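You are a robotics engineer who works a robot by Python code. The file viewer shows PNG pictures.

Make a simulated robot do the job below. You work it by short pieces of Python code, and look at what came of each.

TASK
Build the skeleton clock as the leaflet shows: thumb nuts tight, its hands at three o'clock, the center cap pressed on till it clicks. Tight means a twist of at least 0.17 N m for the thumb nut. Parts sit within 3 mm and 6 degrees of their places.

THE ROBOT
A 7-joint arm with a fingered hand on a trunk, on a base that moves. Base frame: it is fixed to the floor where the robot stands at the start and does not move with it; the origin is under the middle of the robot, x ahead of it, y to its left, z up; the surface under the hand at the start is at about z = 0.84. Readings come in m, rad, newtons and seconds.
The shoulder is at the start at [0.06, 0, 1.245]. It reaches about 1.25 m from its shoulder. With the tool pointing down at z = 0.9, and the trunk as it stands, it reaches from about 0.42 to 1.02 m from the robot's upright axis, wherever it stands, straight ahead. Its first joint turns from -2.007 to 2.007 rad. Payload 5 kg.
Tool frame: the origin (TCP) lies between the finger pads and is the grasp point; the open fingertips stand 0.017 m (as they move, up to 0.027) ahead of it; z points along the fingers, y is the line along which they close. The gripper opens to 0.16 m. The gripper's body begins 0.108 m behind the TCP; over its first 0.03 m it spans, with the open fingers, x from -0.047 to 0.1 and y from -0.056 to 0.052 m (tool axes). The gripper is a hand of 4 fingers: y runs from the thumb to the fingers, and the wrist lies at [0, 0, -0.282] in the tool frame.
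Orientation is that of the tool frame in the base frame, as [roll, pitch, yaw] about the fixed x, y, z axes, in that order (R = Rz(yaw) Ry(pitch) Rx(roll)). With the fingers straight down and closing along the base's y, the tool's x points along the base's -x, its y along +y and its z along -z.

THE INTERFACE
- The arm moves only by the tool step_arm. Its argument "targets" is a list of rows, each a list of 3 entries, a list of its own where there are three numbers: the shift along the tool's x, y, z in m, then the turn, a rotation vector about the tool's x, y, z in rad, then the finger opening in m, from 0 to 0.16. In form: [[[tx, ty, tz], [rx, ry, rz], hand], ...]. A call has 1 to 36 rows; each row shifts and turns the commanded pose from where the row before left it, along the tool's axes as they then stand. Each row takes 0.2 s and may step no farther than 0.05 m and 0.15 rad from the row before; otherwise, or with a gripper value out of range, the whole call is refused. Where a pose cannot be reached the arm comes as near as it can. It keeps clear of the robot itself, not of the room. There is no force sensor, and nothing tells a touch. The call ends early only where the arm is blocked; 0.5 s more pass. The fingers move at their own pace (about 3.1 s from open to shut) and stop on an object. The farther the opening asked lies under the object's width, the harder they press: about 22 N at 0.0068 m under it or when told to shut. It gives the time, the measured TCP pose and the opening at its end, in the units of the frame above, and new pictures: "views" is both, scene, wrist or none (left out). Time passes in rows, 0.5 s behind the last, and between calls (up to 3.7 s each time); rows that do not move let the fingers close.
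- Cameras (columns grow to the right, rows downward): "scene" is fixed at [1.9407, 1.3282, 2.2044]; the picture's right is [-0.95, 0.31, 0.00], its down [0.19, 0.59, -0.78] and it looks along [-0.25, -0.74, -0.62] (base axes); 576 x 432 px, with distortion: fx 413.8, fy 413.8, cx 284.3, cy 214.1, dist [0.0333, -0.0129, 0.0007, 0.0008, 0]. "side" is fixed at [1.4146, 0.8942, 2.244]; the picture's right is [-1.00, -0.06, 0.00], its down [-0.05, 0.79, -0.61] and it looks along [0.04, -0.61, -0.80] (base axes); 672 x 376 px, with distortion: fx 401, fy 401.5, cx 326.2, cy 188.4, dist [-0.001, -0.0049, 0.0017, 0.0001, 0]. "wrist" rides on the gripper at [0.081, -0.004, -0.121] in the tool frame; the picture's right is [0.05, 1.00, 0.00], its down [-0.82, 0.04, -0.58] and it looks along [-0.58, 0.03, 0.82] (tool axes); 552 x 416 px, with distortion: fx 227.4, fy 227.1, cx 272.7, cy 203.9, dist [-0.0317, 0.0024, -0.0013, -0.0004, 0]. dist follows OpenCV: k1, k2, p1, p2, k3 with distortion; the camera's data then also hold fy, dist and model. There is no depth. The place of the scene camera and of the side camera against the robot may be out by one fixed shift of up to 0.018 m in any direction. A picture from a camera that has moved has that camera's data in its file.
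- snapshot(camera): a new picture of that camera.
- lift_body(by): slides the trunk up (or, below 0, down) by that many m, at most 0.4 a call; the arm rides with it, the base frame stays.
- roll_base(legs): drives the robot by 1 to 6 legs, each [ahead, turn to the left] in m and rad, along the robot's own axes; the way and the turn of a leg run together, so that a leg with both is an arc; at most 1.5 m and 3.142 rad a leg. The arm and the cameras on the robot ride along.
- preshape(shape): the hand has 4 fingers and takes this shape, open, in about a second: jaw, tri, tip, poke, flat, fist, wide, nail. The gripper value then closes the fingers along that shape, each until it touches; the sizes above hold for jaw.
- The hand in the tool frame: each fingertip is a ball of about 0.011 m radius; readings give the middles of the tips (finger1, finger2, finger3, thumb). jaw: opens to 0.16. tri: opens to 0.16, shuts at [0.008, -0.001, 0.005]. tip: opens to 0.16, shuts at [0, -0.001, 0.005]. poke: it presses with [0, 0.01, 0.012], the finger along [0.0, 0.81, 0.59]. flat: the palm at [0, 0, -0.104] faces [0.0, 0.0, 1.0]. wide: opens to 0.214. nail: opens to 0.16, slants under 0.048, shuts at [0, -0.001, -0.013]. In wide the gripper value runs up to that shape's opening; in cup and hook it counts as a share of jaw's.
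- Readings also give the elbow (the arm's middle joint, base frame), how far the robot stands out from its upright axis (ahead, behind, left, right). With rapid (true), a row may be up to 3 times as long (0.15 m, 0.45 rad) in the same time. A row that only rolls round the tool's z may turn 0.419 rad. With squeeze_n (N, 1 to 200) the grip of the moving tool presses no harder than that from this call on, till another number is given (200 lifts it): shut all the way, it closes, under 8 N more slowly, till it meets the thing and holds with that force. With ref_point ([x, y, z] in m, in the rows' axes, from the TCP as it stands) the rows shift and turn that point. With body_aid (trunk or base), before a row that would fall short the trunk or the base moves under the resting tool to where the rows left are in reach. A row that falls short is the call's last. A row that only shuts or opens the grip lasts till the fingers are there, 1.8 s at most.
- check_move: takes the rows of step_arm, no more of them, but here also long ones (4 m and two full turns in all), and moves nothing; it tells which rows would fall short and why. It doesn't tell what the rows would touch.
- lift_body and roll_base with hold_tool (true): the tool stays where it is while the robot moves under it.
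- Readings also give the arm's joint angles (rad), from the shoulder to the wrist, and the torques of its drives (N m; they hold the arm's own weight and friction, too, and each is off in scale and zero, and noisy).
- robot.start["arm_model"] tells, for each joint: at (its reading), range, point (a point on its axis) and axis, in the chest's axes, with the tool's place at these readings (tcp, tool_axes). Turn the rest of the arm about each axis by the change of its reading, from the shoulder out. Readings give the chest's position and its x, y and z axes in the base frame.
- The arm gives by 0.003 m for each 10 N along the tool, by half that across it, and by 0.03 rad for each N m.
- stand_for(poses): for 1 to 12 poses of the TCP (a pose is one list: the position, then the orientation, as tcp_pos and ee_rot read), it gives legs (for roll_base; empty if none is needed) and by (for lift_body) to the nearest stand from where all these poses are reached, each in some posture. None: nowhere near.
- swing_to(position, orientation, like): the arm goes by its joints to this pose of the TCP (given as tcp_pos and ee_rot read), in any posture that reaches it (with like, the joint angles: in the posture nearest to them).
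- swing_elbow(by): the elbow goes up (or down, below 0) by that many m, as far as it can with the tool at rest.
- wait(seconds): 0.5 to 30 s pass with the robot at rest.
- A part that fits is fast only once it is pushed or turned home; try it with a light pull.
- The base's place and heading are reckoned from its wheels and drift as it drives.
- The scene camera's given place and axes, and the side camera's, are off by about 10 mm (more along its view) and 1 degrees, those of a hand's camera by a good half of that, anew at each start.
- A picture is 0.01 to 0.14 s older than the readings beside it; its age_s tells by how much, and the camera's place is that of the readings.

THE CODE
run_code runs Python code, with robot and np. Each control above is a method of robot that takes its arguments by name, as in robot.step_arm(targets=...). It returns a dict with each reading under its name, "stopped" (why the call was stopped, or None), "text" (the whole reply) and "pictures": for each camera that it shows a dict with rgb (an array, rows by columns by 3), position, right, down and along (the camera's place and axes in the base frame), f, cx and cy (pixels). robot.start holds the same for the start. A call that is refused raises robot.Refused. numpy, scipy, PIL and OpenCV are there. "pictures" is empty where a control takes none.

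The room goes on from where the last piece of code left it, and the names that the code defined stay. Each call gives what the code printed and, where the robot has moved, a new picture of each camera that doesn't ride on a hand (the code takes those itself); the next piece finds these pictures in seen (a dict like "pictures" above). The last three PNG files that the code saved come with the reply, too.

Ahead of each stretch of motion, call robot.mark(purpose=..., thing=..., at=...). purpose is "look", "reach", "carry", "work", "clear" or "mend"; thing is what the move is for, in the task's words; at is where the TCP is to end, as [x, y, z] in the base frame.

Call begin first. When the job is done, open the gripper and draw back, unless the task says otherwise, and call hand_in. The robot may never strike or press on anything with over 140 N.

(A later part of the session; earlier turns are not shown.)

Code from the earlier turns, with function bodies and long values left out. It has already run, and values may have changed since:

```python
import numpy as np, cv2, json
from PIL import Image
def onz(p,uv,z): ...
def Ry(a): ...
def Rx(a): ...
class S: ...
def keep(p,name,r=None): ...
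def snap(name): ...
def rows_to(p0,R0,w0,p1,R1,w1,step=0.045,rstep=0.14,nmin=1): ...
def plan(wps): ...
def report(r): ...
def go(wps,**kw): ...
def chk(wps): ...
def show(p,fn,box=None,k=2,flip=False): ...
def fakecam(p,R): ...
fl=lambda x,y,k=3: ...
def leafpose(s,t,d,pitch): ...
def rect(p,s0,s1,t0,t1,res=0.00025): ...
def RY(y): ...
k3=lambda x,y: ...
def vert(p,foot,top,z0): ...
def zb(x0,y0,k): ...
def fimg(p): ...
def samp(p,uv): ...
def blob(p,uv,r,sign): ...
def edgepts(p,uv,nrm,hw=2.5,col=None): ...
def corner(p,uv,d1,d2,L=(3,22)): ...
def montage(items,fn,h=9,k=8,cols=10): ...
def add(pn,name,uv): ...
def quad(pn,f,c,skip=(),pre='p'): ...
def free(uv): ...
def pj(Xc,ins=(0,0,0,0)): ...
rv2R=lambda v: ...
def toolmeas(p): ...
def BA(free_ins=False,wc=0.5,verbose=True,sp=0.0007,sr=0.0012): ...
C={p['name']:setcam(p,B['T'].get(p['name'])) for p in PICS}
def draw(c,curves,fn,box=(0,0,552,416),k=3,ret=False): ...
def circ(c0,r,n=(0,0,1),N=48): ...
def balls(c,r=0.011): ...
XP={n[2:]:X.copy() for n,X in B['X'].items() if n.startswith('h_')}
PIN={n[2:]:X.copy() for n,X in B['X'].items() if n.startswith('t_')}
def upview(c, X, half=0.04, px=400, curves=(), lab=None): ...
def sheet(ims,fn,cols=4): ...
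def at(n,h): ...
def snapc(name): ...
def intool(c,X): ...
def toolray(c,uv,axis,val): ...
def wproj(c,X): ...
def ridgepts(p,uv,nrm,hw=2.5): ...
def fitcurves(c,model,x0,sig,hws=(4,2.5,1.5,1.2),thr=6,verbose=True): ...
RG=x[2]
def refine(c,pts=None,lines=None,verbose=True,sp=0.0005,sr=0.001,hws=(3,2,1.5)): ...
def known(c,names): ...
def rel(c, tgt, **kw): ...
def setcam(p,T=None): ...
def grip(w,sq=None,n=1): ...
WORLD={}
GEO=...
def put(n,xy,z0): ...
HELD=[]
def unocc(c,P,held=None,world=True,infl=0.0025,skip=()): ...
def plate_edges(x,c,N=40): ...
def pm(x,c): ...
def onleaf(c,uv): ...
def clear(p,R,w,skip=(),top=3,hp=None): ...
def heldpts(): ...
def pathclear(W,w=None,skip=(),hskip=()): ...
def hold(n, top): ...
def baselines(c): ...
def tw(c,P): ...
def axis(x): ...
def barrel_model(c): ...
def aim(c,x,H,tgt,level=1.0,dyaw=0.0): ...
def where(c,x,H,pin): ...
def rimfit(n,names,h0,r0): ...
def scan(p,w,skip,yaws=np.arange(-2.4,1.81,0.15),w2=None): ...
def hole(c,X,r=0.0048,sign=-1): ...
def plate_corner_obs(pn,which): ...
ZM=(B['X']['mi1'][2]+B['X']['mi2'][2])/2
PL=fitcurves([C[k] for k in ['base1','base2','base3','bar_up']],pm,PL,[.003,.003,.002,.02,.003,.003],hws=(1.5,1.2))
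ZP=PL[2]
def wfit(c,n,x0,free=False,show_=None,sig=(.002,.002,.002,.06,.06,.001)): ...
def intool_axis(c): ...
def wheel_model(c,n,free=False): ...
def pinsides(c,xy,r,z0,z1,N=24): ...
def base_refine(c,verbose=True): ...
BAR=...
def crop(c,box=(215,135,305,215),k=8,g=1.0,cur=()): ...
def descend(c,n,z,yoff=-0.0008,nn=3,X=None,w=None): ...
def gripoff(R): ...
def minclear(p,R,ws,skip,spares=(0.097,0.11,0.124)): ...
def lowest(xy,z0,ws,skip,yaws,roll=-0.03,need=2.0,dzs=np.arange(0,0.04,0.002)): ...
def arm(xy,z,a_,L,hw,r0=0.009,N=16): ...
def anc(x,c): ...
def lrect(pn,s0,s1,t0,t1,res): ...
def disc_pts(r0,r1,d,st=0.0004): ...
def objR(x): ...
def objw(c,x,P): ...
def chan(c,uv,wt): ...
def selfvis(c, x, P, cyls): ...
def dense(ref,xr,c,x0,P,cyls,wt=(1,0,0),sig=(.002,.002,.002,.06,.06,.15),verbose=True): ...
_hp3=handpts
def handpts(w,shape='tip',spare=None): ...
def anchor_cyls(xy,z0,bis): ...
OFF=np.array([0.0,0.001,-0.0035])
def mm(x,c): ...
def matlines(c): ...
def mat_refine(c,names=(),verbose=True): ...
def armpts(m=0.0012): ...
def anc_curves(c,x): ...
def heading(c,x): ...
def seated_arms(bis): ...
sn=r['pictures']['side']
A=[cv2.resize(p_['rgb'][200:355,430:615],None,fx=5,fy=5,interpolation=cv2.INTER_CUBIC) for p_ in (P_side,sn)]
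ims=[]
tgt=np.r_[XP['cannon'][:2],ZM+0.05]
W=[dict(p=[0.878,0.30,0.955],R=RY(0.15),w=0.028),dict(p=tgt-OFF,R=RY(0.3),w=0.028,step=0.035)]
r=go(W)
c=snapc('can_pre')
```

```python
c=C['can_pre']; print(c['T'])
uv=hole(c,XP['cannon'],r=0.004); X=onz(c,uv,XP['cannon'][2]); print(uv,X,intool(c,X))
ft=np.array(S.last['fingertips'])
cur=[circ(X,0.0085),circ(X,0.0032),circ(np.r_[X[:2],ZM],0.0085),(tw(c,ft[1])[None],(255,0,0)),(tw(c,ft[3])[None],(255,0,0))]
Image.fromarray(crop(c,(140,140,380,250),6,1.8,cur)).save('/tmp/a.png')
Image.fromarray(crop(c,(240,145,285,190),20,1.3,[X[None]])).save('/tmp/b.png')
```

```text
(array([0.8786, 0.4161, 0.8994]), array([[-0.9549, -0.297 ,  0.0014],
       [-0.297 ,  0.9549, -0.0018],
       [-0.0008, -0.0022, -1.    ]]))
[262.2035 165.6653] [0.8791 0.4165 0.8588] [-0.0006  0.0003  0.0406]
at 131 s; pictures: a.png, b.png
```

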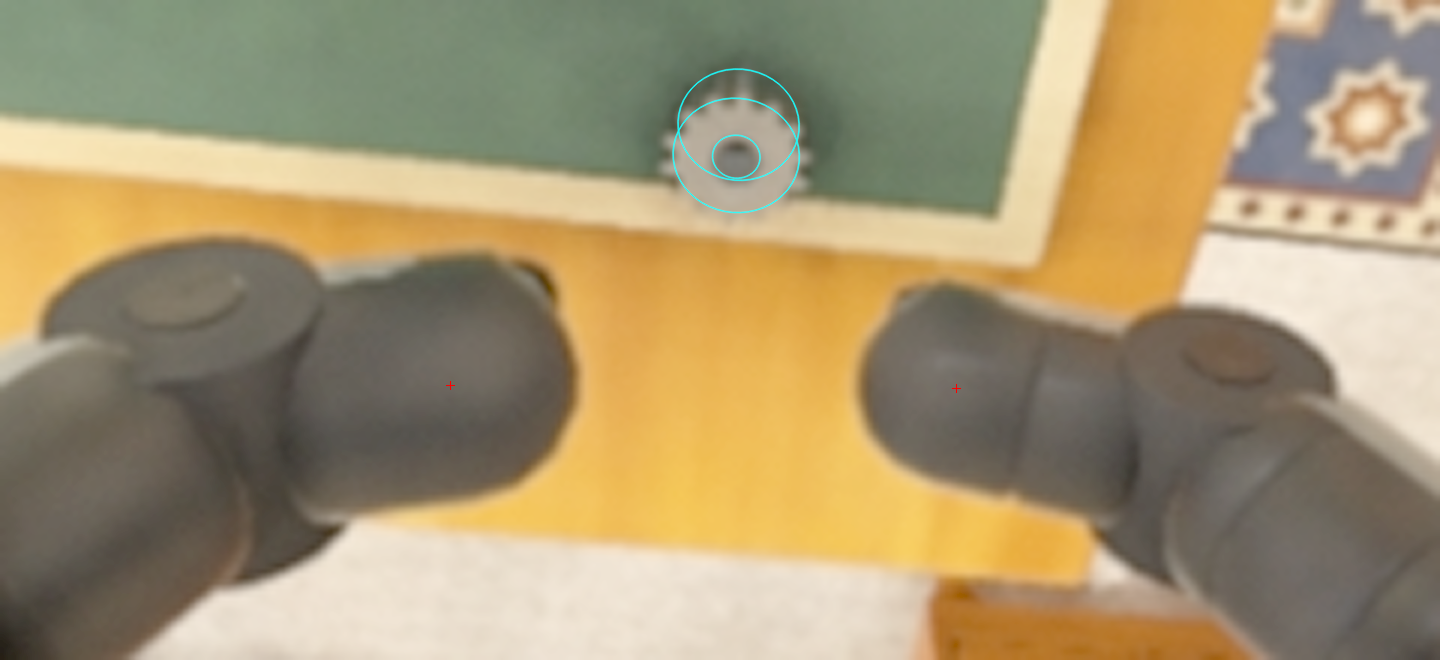

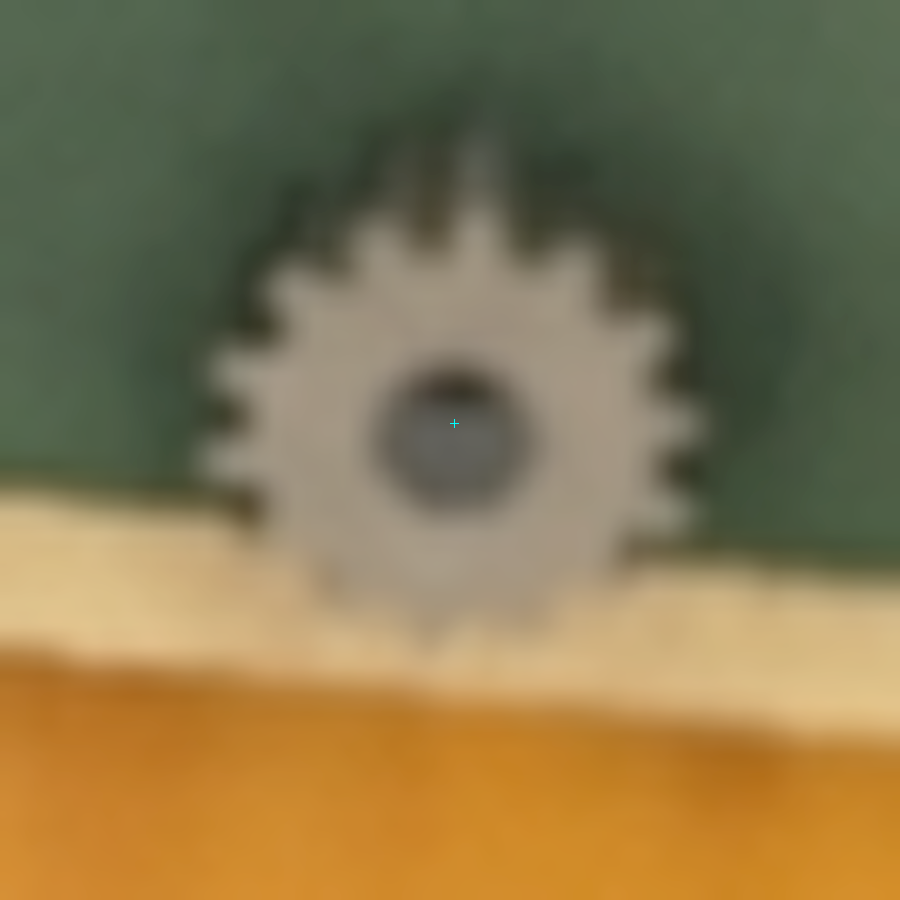

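```python
c=C['can_pre']; X=onz(c,np.array([262.3,166.5]),XP['cannon'][2]); print(X); XP['cannon']=X
r=go([rel(c,np.r_[X[:2],ZM+0.012]-c['T'][1]@[0,-0.0005,0],n=2),rel(c,np.r_[X[:2],ZM+0.0015]-c['T'][1]@[0,-0.0005,0],n=2)]); print(r['fingertips'],r['joint_torques'])
c=snapc('can_down'); print(c['T'][0], intool(c,X))
ft=np.array(S.last['fingertips'])
cur=[circ(X,0.010),circ(X,0.0032),(tw(c,ft[1])[None],(255,0,0)),(tw(c,ft[3])[None],(255,0,0))]
Image.fromarray(crop(c,(170,150,350,250),7,1.5,cur)).save('/tmp/a.png')
```

```text
[0.8798 0.4168 0.8588]
t 132.6 tcp [0.8788, 0.4167, 0.8516] err mm [-1.9  0.8 -2.3] rot [-0.002 -0.     0.002] w 0.0293 stop None
Traceback (most recent call last):
  File "code103", line 2, in <module>
    r=go([rel(c,np.r_[X[:2],ZM+0.012]-c['T'][1]@[0,-0.0005,0],n=2),rel(c,np.r_[X[:2],ZM+0.0015]-c['T'][1]@[0,-0.0005,0],n=2)]); print(r['fingertips'],r['joint_torques'])
                                                                                                                                                      ~^^^^^^^^^^^^^^^^^
KeyError: 'joint_torques'
at 133 s; pictures: scene, side
```

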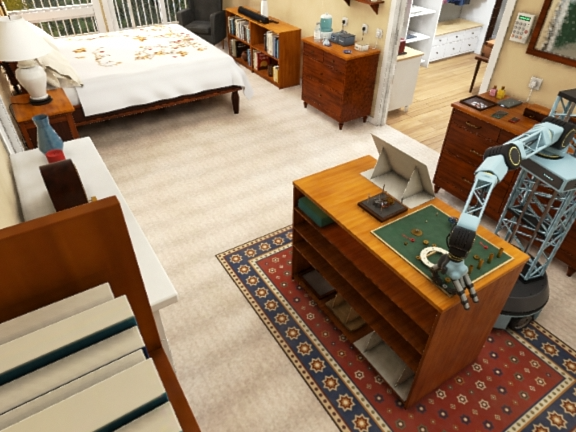

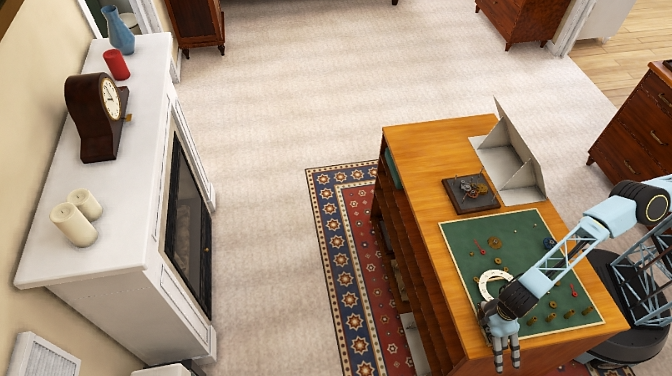

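```python
r=S.last; print(r.keys()); print(r['fingertips'],r['joint torques'])
c=snapc('can_down'); X=XP['cannon']; print(c['T'][0], intool(c,X))
ft=np.array(S.last['fingertips'])
cur=[circ(X,0.010),circ(X,0.0032),(tw(c,ft[1])[None],(255,0,0)),(tw(c,ft[3])[None],(255,0,0))]
Image.fromarray(crop(c,(170,150,350,250),7,1.5,cur)).save('/tmp/a.png')
```

```text
dict_keys(['stopped', 'text', 'time_s', 'tcp_pos', 'ee_rot', 'width', 'shape', 'fingertips', 'joint angles', 'joint torques', 'elbow', "joints allow a turn about the tool's z of", 'trunk travel left (down, up)', 'robot x, y, heading', 'stands out', 'chest position', 'chest axes', 'pictures'])
[[0.0303, 0.1236, -0.0154], [-0.0002, 0.0249, -0.0115], [-0.0303, 0.1235, -0.0145], [0.0, -0.0269, -0.0144]] [-1.25, -38.13, 6.37, -5.04, -0.16, -0.26, -0.03]
[0.879  0.4167 0.8514] [-0.0009 -0.0002 -0.0074]
at 133 s; pictures: a.png
```

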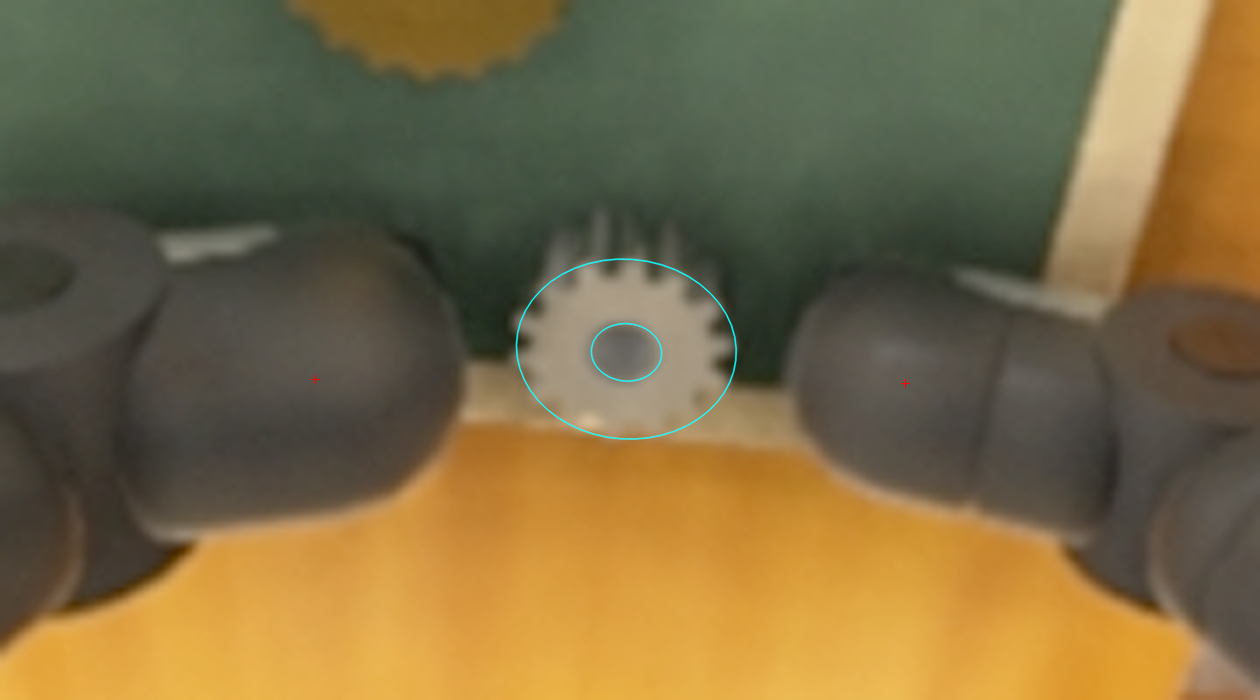

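```python
c=C['can_down']
r=go([dict(p=S.p+[0.001,0.0003,-0.0022])]); print(r['fingertips'],r['joint torques'])
c=snapc('can_down2'); X=XP['cannon']; print(c['T'][0], intool(c,X))
```

```text
t 133.1 tcp [0.8816, 0.4175, 0.8489] err mm [-0.1  1.3 -2.8] rot [-0.002 -0.     0.002] w 0.0293 stop None
[[0.0303, 0.1236, -0.0154], [-0.0002, 0.0249, -0.0115], [-0.0303, 0.1235, -0.0145], [0.0, -0.0269, -0.0144]] [-1.67, -37.96, 6.09, -4.03, -0.09, -0.08, 0.06]
[0.8811 0.4171 0.8488] [ 0.0013  0.0001 -0.01  ]
at 133 s; pictures: scene, side
```

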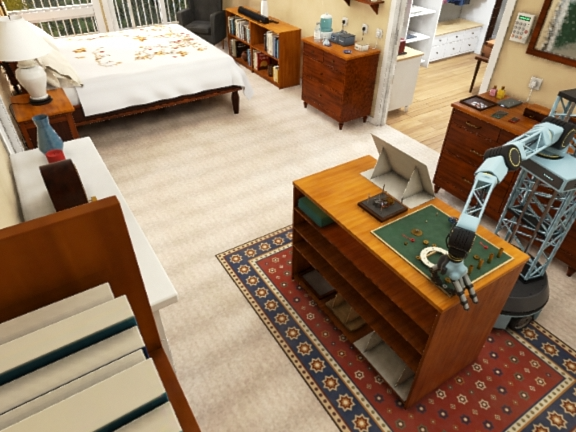

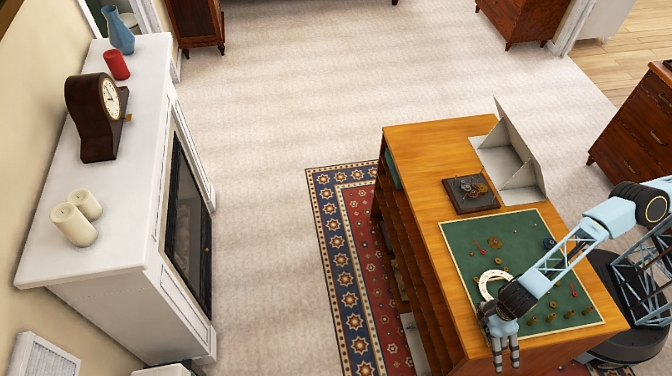

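```python
r=go([dict(p=S.p+[-0.0006,0,-0.0012],R=S.R@Rx(-0.02))]); print(r['fingertips'],r['joint torques'])
r=grip(0.0,5,n=2); print(r['fingertips'])
c=snapc('can_grip'); X=XP['cannon']; print(c['T'][0], intool(c,X))
ft=np.array(S.last['fingertips'])
cur=[circ(X,0.010),circ(X,0.0032),(tw(c,ft[1])[None],(255,0,0)),(tw(c,ft[3])[None],(255,0,0))]
Image.fromarray(crop(c,(170,150,350,250),7,1.5,cur)).save('/tmp/a.png')
```

```text
t 133.8 tcp [0.8814, 0.4172, 0.8489] err mm [ 0.3  1.  -1.6] rot [-0.     0.003  0.003] w 0.0292 stop None
[[0.0303, 0.1236, -0.0154], [-0.0002, 0.0249, -0.0115], [-0.0303, 0.1235, -0.0145], [-0.0001, -0.026, -0.0146]] [-2.06, -37.01, 6.68, -3.83, 0.22, -0.04, 0.1]
t 135.6 tcp [0.8809, 0.4181, 0.8485] err mm [-0.2  1.9 -2. ] rot [-0.001  0.005  0.003] w 0.0124 stop None
tips [0.0, 0.0144, -0.012] [0.0002, -0.022, -0.0143]
[[0.0304, 0.1087, -0.002], [0.0, 0.0144, -0.012], [-0.0299, 0.1081, -0.0022], [0.0002, -0.022, -0.0143]]
[0.8809 0.4176 0.8488] [ 0.0012 -0.0002 -0.01  ]
at 136 s; pictures: scene, side, a.png
```

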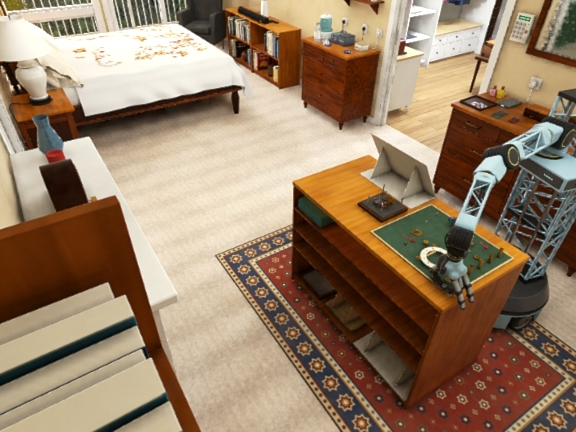

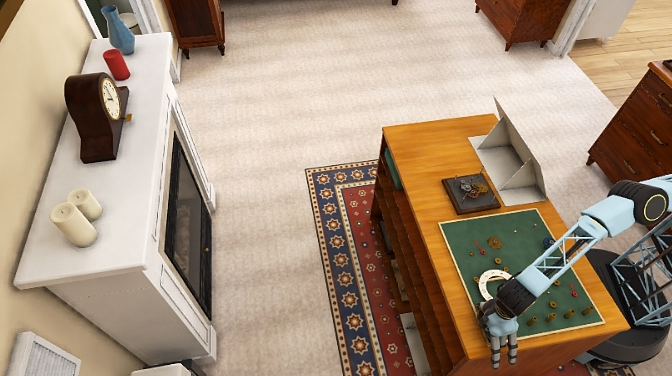

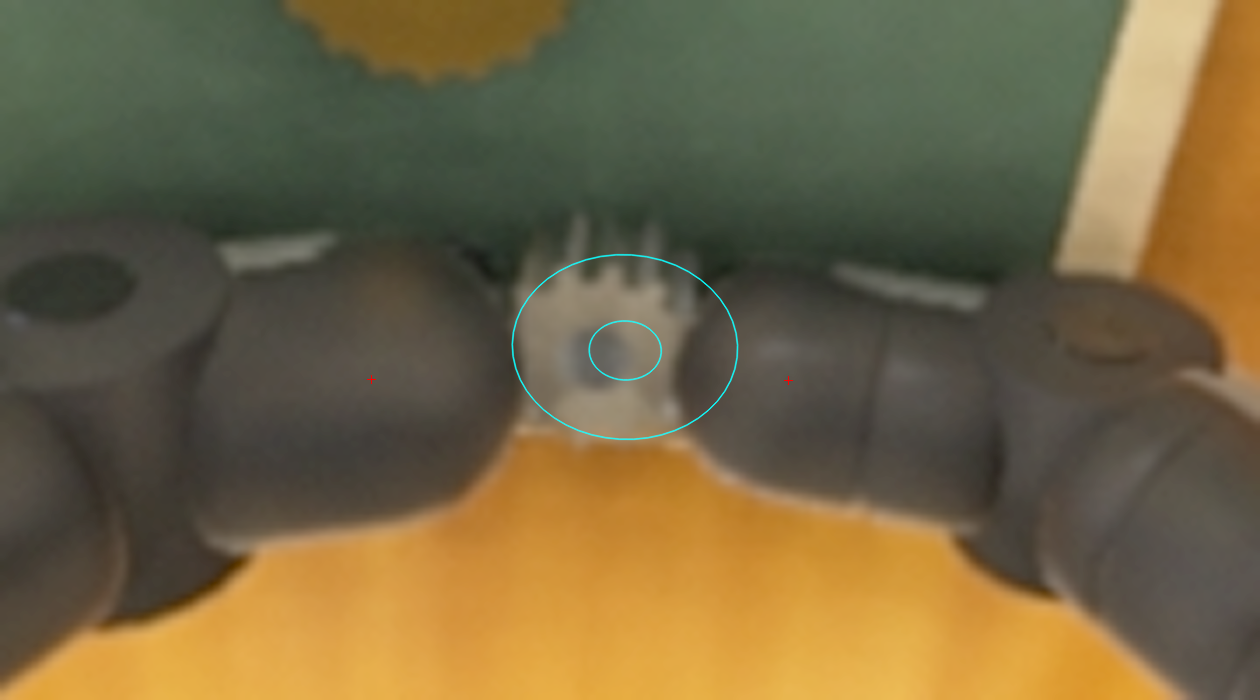

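```python
robot.mark(purpose='carry',thing='cannon pinion',at=[float(PIN['ctr'][0]),float(PIN['ctr'][1]),float(ZP+0.04)])
r=go([dict(p=S.p+[0,0,0.024],step=0.008),dict(p=S.p+[0,0,0.05])]); print(r['fingertips'])
c=snapc('can_lift')
Image.fromarray(crop(c,(170,150,350,250),7,1.5)).save('/tmp/a.png')
c0=C['can_pre']
for nm,uv,xx in (('thDIP',(428,478),0.013),('fDIP',(855,497),0.011),('thMCP',(232,577),0.016),('fPIP',(1005,600),0.012)):
    print(nm,toolray(c0,np.array(uv)/2.5,0,xx))
```

```text
t 137.0 tcp [0.8803, 0.4172, 0.8963] err mm [-0.8  1.  -4.2] rot [-0.001  0.005  0.003] w 0.0117 stop None
[[0.0297, 0.0999, 0.0013], [0.0, 0.0144, -0.012], [-0.0295, 0.0995, 0.002], [0.0002, -0.022, -0.0143]]
thDIP [ 0.013  -0.0477 -0.0219]
fDIP [ 0.011   0.0475 -0.0202]
thMCP [ 0.016  -0.0667 -0.058 ]
fPIP [ 0.012   0.0667 -0.0534]
at 137 s; pictures: scene, side, a.png
```

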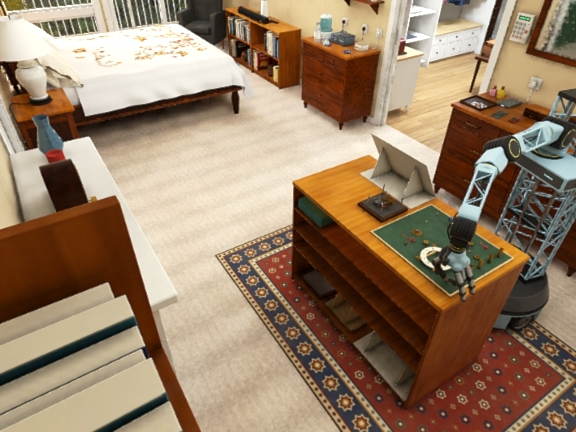

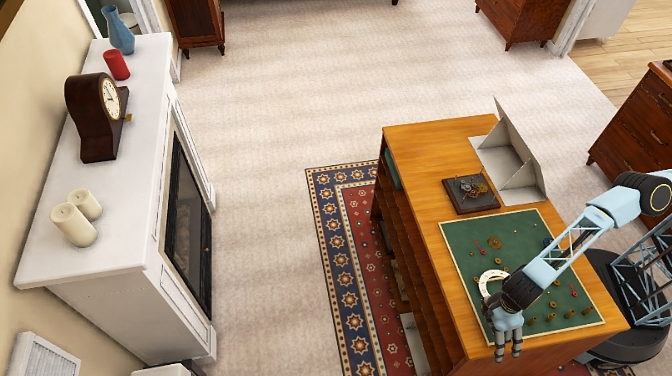

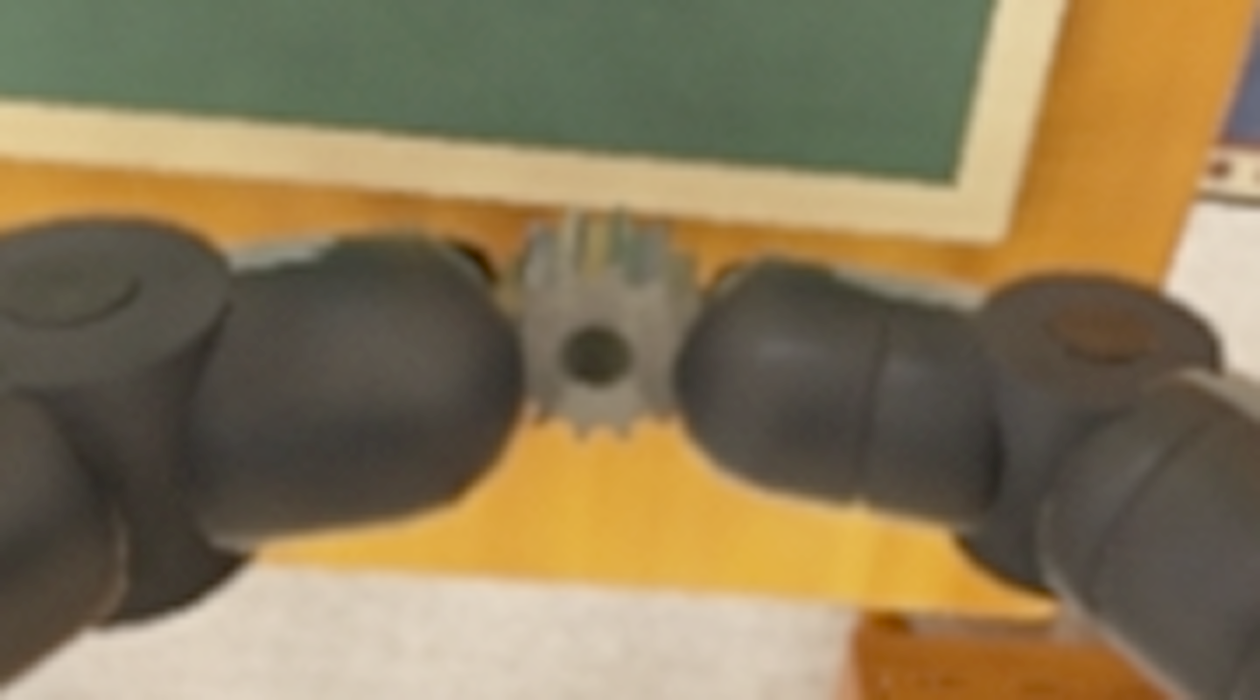

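```python
_hp_tip=handpts
def nailpts(w,spare=None,yc=-0.001):
    H,L=_hp3(w,spare=spare); H=H.copy()
    yf=w/2+0.012+yc; yt=-(w/2+0.012)+yc
    F=np.array([(yf,-0.0117,0.011),(yf+0.0226,-0.020,0.0125),(min(yf+0.046,0.075),-0.053,0.0145),(0.035,-0.108,0.016)])
    T=np.array([(yt,-0.0144,0.0125),(yt-0.021,-0.022,0.015),(max(yt-0.044,-0.075),-0.058,0.018),(-0.04,-0.108,0.02)])
    k=[i for i,l in enumerate(L) if l[:2] not in('f2','th')]; H=H[k]; L=[L[i] for i in k]
    for nm,cn in (('f2',F),('th',T)):
        P=[[0,*(cn[i]*(1-t)+cn[i+1]*t)] for i in range(3) for t in np.linspace(0,1,8)]
        H=np.vstack([H,P]); L=L+[nm+str(i) for i in range(3) for t in range(8)]
    H=np.vstack([H,[[0,yf-0.005,-0.004,0.004],[0,yt+0.006,-0.005,0.005]]]); L=L+['fnail','tnail']
    return H,L
SHAPE=['nail']
def handpts(w,shape=None,spare=None):
    return nailpts(w,spare) if (shape or SHAPE[0])=='nail' else _hp_tip(w,spare=spare)
print(set(_hp3(0.02)[1]))
c=C['can_lift']
def ringfit(c,x0,rb=0.0032,sig=(.002,.002,.0006),col=(1,1,1)):
    m=lambda x:[(tw(c,circ(x[:3],x[3],(0,0,1),N=24)),col,None)]
    return fitcurves(c,m,list(x0[:3])+[rb],list(sig)+[0.0004],hws=(2.5,1.5,1.2),thr=6)
p0=toolray(c,np.array([254.9,200.3]),2,-0.010); print(p0)
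xr=ringfit(c,p0); xcan=np.r_[xr[:3],0,0,0]
ax=intool_axis(C['can_grip']); print('axis at grip',ax); xcan[3:5]=ax
cur=[tw(c,circ(xcan[:3],0.01,axis(xcan))),tw(c,circ(xcan[:3]+axis(xcan)*0.0095,0.01,axis(xcan))),tw(c,circ(xcan[:3],0.0032,axis(xcan)))]
sheet([crop(c,(232,170,280,220),14,1.3,cur),crop(c,(232,170,280,220),14,1.3)],'/tmp/a.png',2)
GEO['cannon']=[(0.0098,0,0.0095)]; WORLD.pop('cannon',None); hold('cannon',xcan[:3])
lowest(PIN['ctr'][:2],ZP+0.036,(0.012,0.026),['pin_ctr'],np.arange(-2,1.3,0.1),roll=-0.02,need=1.5)
```

```text
{'f21', 'f10', 'f32', 'f20', 'f30', 'f11', 'f12', 'cam', 'th0', 'wrist', 'f22', 'palm', 'th2', 'th1', 'f31', 'body'}
[ 0.0006 -0.0026 -0.01  ]
fit [ 0.0004 -0.0028 -0.01    0.0033] sd [0.0004 0.0001 0.0006 0.    ] n [25] med px 0.07
axis at grip [-0.0023 -0.0207]
-2.0 dz mm 2 (2.5, 'anchor', 'f20') below: (0.7, 'anchor', 'f20')
-1.9 dz mm 2 (2.0, 'anchor', 'f20') below: (0.2, 'anchor', 'f20')
-1.8 dz mm 2 (2.2, 'anchor', 'f20') below: (0.3, 'anchor', 'f20')
-1.7 dz mm 34 (1.8, 'pin_sTR', 'f30') below: (1.3, 'pin_sTR', 'f30')
-1.6 dz mm 38 (1.5, 'pin_sTR', 'f30') below: (0.8, 'pin_sTR', 'f30')
-1.5 dz mm 30 (1.6, 'pin_sTR', 'f30') below: (1.0, 'pin_sTR', 'f30')
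-1.4 dz mm 10 (1.7, 'pin_sTR', 'f30') below: (1.0, 'pin_sTR', 'f30')
-1.3 dz mm 8 (2.7, 'esc', 'f20') below: (0.9, 'esc', 'f20')
-1.2 dz mm 18 (1.8, 'pin_sTL', 'f10') below: (1.1, 'pin_sTL', 'f10')
-1.1 dz mm 34 (1.7, 'pin_sTL', 'f10') below: (1.1, 'pin_sTL', 'f10')
-1.0 dz mm 38 (1.5, 'pin_sTL', 'f10') below: (0.8, 'pin_sTL', 'f10')
-0.9 dz mm 28 (1.8, 'pin_sTL', 'f10') below: (1.4, 'pin_sTL', 'f10')
-0.8 dz mm 0 (1.9, 'copper', 'f20') below: (1.9, 'copper', 'f20')
-0.7 dz mm 2 (2.8, 'copper', 'f20') below: (0.9, 'copper', 'f20')
-0.6 dz mm 2 (2.2, 'copper', 'f20') below: (0.4, 'copper', 'f20')
-0.5 dz mm 32 (1.6, 'pin_sTL', 'f30') below: (1.0, 'pin_sTL', 'f30')
-0.4 dz mm 38 (1.5, 'pin_sTL', 'f30') below: (0.8, 'pin_sTL', 'f30')
-0.3 dz mm 32 (2.2, 'pin_sTL', 'f30') below: (1.3, 'pin_sTL', 'f30')
-0.2 dz mm 12 (1.7, 'pin_sTL', 'f30') below: (1.3, 'pin_sTL', 'f30')
-0.1 dz mm 10 (2.7, 'pin_minute', 'th0') below: (1.4, 'pin_minute', 'th0')
0.0 dz mm 12 (2.2, 'pin_minute', 'th0') below: (0.6, 'pin_minute', 'th0')
0.1 dz mm 14 (2.6, 'pin_minute', 'th0') below: (0.8, 'pin_minute', 'th0')
0.2 dz mm 14 (1.9, 'pin_minute', 'th0') below: (0.0, 'pin_minute', 'th0')
0.3 dz mm 14 (1.6, 'pin_minute', 'th0') below: (-0.3, 'pin_minute', 'th0')
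0.4 dz mm 14 (1.8, 'pin_minute', 'th0') below: (-0.1, 'pin_minute', 'th0')
0.5 dz mm 28 (2.1, 'pin_sBL', 'f10') below: (1.2, 'pin_sBL', 'f10')
0.6 dz mm None  below: 
0.7 dz mm 38 (1.8, 'pin_sBL', 'f10') below: (1.2, 'pin_sBL', 'f10')
0.8 dz mm 6 (1.8, 'pin_sBL', 'f10') below: (1.3, 'pin_minute', 'th0')
0.9 dz mm 0 (2.5, 'centre', 'fnail') below: (2.5, 'centre', 'fnail')
1.0 dz mm 2 (2.1, 'anchor', 'th0') below: (0.3, 'anchor', 'th0')
1.1 dz mm 16 (1.5, 'pin_sBL', 'f30') below: (1.1, 'pin_sBL', 'f30')
1.2 dz mm None  below:
at 137 s; pictures: a.png
```

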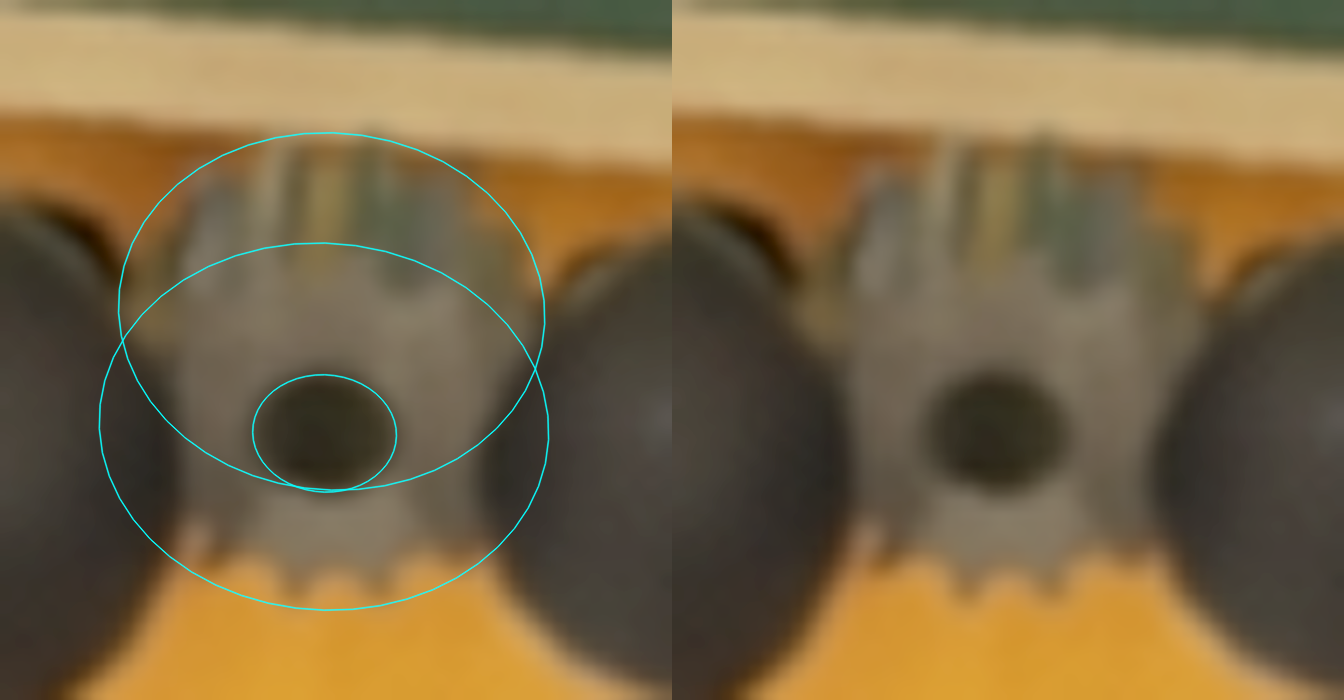

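```python
def hoverpose(x,H,tgt,yaw):
    a_=axis(x); R=RY(yaw); v=np.cross(R@a_,[0,0,-1.]); R=rv2R(v)@R
    return dict(p=np.array(tgt)-R@(x[:3]+a_*H)-OFF,R=R)
hp=hoverpose(xcan,0.0095,PIN['ctr']+[0,0,0.012],-0.72)
W=[dict(p=[0.868,0.27,0.965],R=RY(0.05)@Rx(-0.02)),dict(p=hp['p']+[0.003,0.04,0.008],R=RY(-0.66)@Rx(-0.02)),dict(hp,n=2)]
print(pathclear(W)); chk(W)
r=go(W); print(r['fingertips'])
c=base_refine(snapc('can_hover'))
xr=ringfit(c,xcan); xcan[:3]=xr[:3]; where(c,xcan,0.0095,PIN['ctr'])
cur=[tw(c,circ(xcan[:3],0.0032,axis(xcan)))]+pinsides(c,PIN['ctr'][:2],0.0028,ZP+0.036,PIN['ctr'][2])
sheet([crop(c,(215,120,305,220),8,1.3,cur),crop(c,(215,120,305,220),8,1.3)],'/tmp/a.png',2); show(c,'/tmp/b.png',k=2)
```

```text
[0.868 0.27  0.965] (49.1, 'nut4', 'tnail') (45.8, 'nut4', 'held')
[ 0.84  -0.139  0.977] (30.9, 'pin_ctr', 'th0') (35.2, 'pin_ctr', 'held')
[ 0.837 -0.179  0.969] (16.3, 'pin_ctr', 'tnail') (16.7, 'pin_ctr', 'held')
16.3
every row is in reach
fingertips at the last pose, as now bent (base frame): [[0.88, -0.082, 0.966], [0.846, -0.167, 0.978], [0.926, -0.122, 0.965], [0.822, -0.194, 0.98]]
t 140.9 tcp [0.8397, -0.1746, 0.9663] err mm [ 2.6  4.  -2.7] rot [ 0.001 -0.002  0.004] w 0.0117 stop None
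[[0.0297, 0.0999, 0.0013], [0.0, 0.0144, -0.012], [-0.0295, 0.0995, 0.002], [0.0, -0.0212, -0.0149]]
refine [-0.56 -1.12  0.31] [-0.7  0.4  0.6] pts {} lines [39, 19, 14, 40, 42] med 0.2
fit [ 0.0002 -0.0027 -0.01    0.0033] sd [0.0004 0.0001 0.0006 0.    ] n [25] med px 0.05
bottom-pin mm [ 1.34  1.4  13.55] top-pin [1.31 1.4 ] tilt [ 0.003 -0.001] bottom above plate 102.4
at 141 s; pictures: scene, side, a.png, b.png
```

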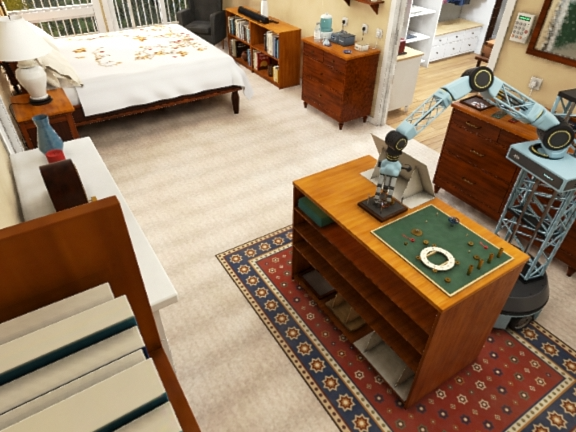

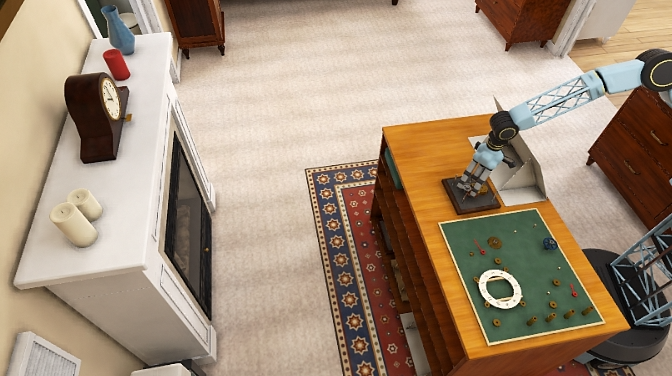

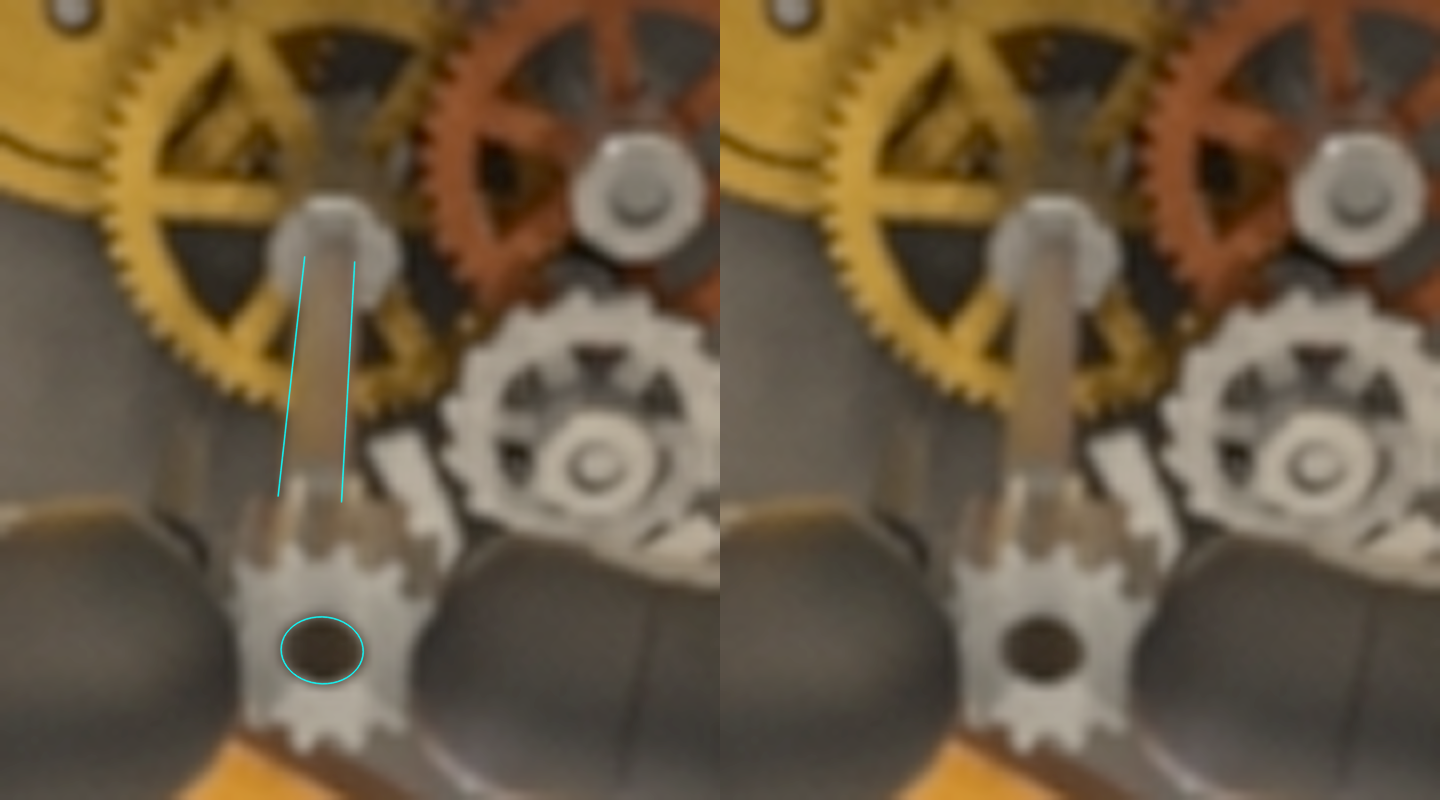

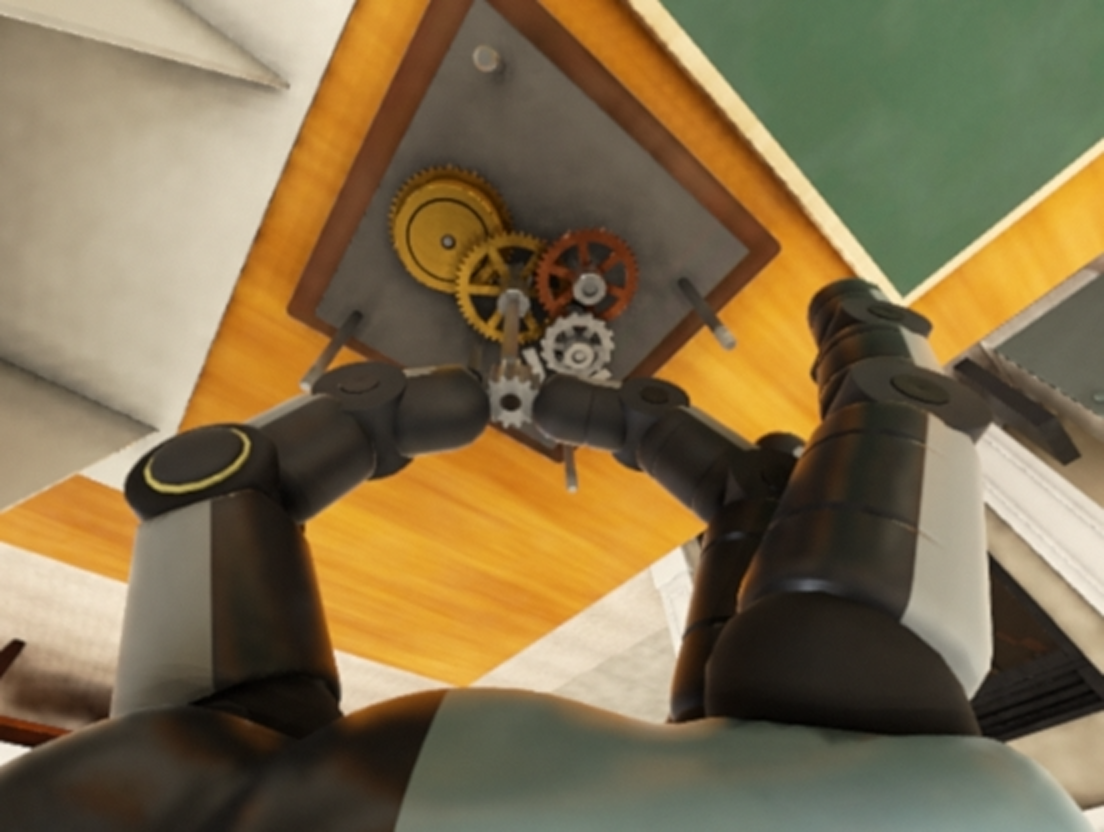

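```python
def base_refine2(c,verbose=True,extra=()):
    L=baselines(c)
    P=circ(np.r_[BAR[:2],BAR[2]],RG,N=60); L.append((P,'ridge',unocc(c,P,skip=['barrel','pin_barrel'])))
    for n in ('sBL','sBR','sTL','sTR'):
        if 'pin_'+n in WORLD and 'pil_'+n not in WORLD:
            pass
    L+=list(extra)
    return refine(c,None,L,verbose=verbose,sp=0.0007)
c=base_refine(snapc('can_hover2')); print(c['T'][0],c['T0'][0],c['tp'])
xr=ringfit(c,xcan); xcan[:3]=xr[:3]; where(c,xcan,0.0095,PIN['ctr'])
cur=[tw(c,circ(xcan[:3],0.0032,axis(xcan)))]+pinsides(c,PIN['ctr'][:2],0.0028,ZP+0.036,PIN['ctr'][2])
for n in ('sBL','sBR','sTL','sTR'): cur+=pinsides(c,PIN[n][:2],0.0028,ZP,PIN[n][2])+[circ(PIN[n],0.0028)]
for n in ('third','esc','barrel'): cur+=[circ(PIN[n],0.0028)]
cur+=[P for P in plate_edges(PL,c)]
Image.fromarray(crop(c,(140,10,400,260),5,1.3,cur)).save('/tmp/a.png')
```

```text
refine [-0.55 -1.13  0.3 ] [-0.6  0.3  0.8] pts {} lines [39, 19, 14, 40, 42] med 0.2
[ 0.8382 -0.1761  0.9671] [ 0.8387 -0.175   0.9668] [ 0.8397 -0.1746  0.9663]
fit [ 0.0002 -0.0027 -0.01    0.0033] sd [0.0004 0.0001 0.0006 0.    ] n [25] med px 0.05
bottom-pin mm [ 1.34  1.4  13.54] top-pin [1.31 1.4 ] tilt [ 0.003 -0.   ] bottom above plate 102.4
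at 141 s; pictures: a.png
```

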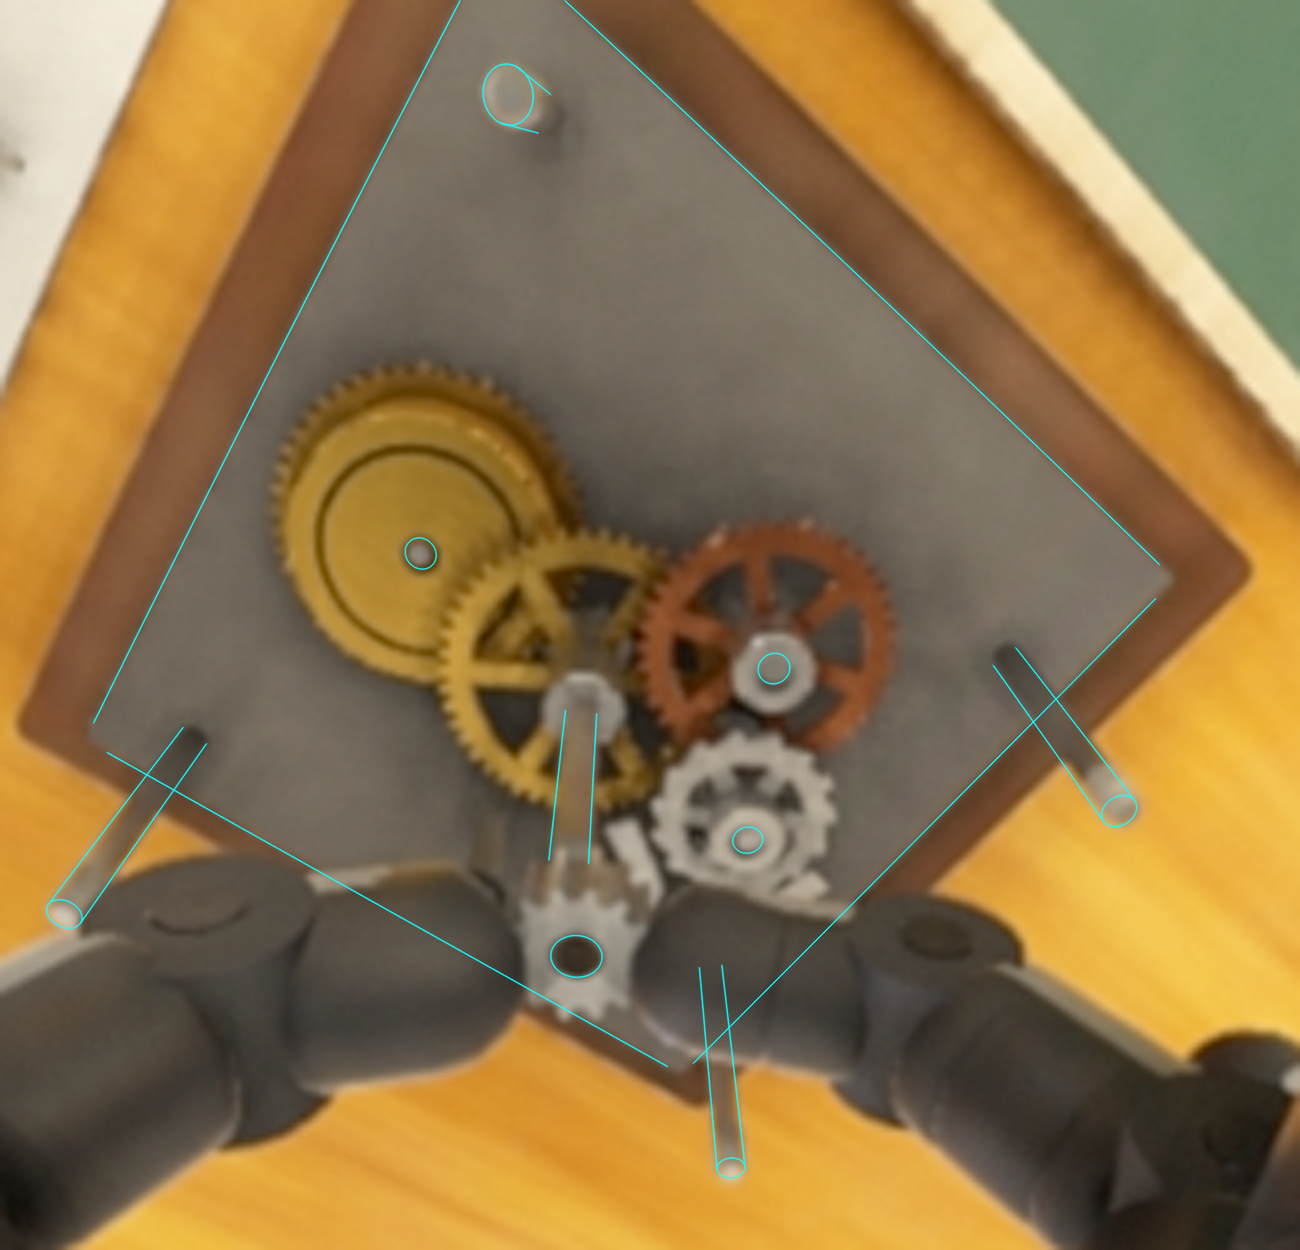

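```python
VIEWS=['base2','base3','bar_hover','bar_up','cen_up','cop_hover','cop_up','esc_hover','esc_up','anc_hover','anc_up','can_hover2']
def pinfit(n,views,z0,z1,r0=0.0028):
    MKs={}
    def m(x,cc):
        Ps=pinsides(cc,x[:2],x[2],z0,z1,N=24)
        if cc['name'] not in MKs:
            sh=SHAPE[0]; SHAPE[0]=cc.get('shape','nail' if cc['name'].startswith('can') else 'tip')
            held=[(0,0,0.03,-0.012,0.04)] if 'hover' in cc['name'] and not cc['name'].startswith('can') else ([(0,-0.003,0.01,-0.01,0)] if 'hover' in cc['name'] else [])
            MKs[cc['name']]=[unocc(cc,P,held=held,skip=['pin_'+n],world=False) for P in Ps]; SHAPE[0]=sh
        return [(P,'edge',k) for P,k in zip(Ps,MKs[cc['name']])]
    cs=[C[v] for v in views]
    x=fitcurves(cs,m,[*PIN[n][:2],r0],[0.001,0.001,0.0004],hws=(2,1.5,1.2),thr=8,verbose=False)
    res={}
    for ci,j,q,nr,ok in fitcurves.D:
        P=m(x,cs[ci])[j][0]
        if ok.sum()>4: res.setdefault(views[ci],[]).append(round(float(np.median(((wproj(cs[ci],P)-q)*nr).sum(1)[ok])),2))
    print(n,'shift mm',np.round((x[:2]-PIN[n][:2])*1e3,2),'r',round(x[2]*1e3,2),res); return x
NEW={}
NEW['ctr']=pinfit('ctr',VIEWS,ZP+0.05,0.951)
for n in ('sBL','sBR','sTL','sTR'): NEW[n]=pinfit(n,VIEWS,ZP+0.02,0.931)
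NEW['minute']=pinfit('minute',VIEWS,ZP+0.02,0.913)
sheet([upview(C[v],PIN['ctr']-[0,0,0.008],0.016,260,pinsides(C[v],NEW['ctr'][:2],0.0028,ZP+0.05,0.954)+[circ(np.r_[NEW['ctr'][:2],0.954],0.0028)]) for v in VIEWS],'/tmp/a.png',6)
```

```text
ctr shift mm [0.25 0.21] r 3.0 {'base2': [0.4, -0.13], 'base3': [0.05, 0.08], 'bar_up': [0.93, -0.1], 'cen_up': [-0.15, -0.02], 'cop_up': [0.23, 0.01], 'esc_up': [-0.41], 'anc_hover': [-0.06, 0.11], 'anc_up': [-0.19, -0.02], 'can_hover2': [-0.08, 0.09]}
sBL shift mm [0.19 0.22] r 2.91 {'base2': [0.05, -0.06], 'base3': [0.25, 0.02], 'bar_hover': [-0.27, -0.34], 'bar_up': [0.08, 0.02], 'cen_up': [-0.04, -0.04], 'cop_hover': [-0.07, -0.12], 'cop_up': [-0.18, -0.05], 'esc_hover': [0.03, -0.22], 'esc_up': [0.0, -0.2], 'can_hover2': [0.01, 0.44]}
sBR shift mm [ 0.38 -0.61] r 2.8 {'base2': [-0.57, -0.19], 'base3': [0.14, -0.08], 'cen_up': [-0.16, 0.72], 'cop_hover': [0.12, -0.34], 'cop_up': [0.12, -0.45], 'esc_hover': [0.21, 0.05], 'esc_up': [0.17, 0.06], 'anc_hover': [-0.14, 0.1], 'anc_up': [-0.26, -0.1], 'can_hover2': [0.22, 0.03]}
sTL shift mm [0.22 0.58] r 2.95 {'base2': [0.11, -0.02], 'base3': [-0.19, 0.08], 'cen_up': [-0.04, 0.08], 'cop_hover': [0.02, 0.01], 'cop_up': [0.1, 0.01], 'esc_hover': [0.17, -0.46], 'esc_up': [-0.01, -0.43], 'anc_hover': [-0.03, 0.12], 'anc_up': [-0.2, 0.06], 'can_hover2': [0.03, -0.13]}
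sTR shift mm [ 0.43 -0.37] r 2.81 {'base2': [-0.23, 0.09], 'base3': [-0.07, 0.01], 'bar_hover': [0.25, -0.04], 'bar_up': [0.16, -0.08], 'cen_up': [-0.09, 0.02], 'esc_up': [-0.22], 'can_hover2': [0.12, -0.15]}
minute shift mm [ 0.02 -0.12] r 2.94 {'base2': [-0.08, 0.02], 'base3': [0.34, 0.86], 'bar_up': [-0.19, 0.01], 'cen_up': [0.09, 0.02], 'cop_up': [0.25, -0.55], 'esc_up': [-0.23], 'anc_hover': [-0.11, -0.37], 'anc_up': [0.06, 0.22], 'can_hover2': [-0.13, 0.18]}
at 141 s; pictures: a.png
```

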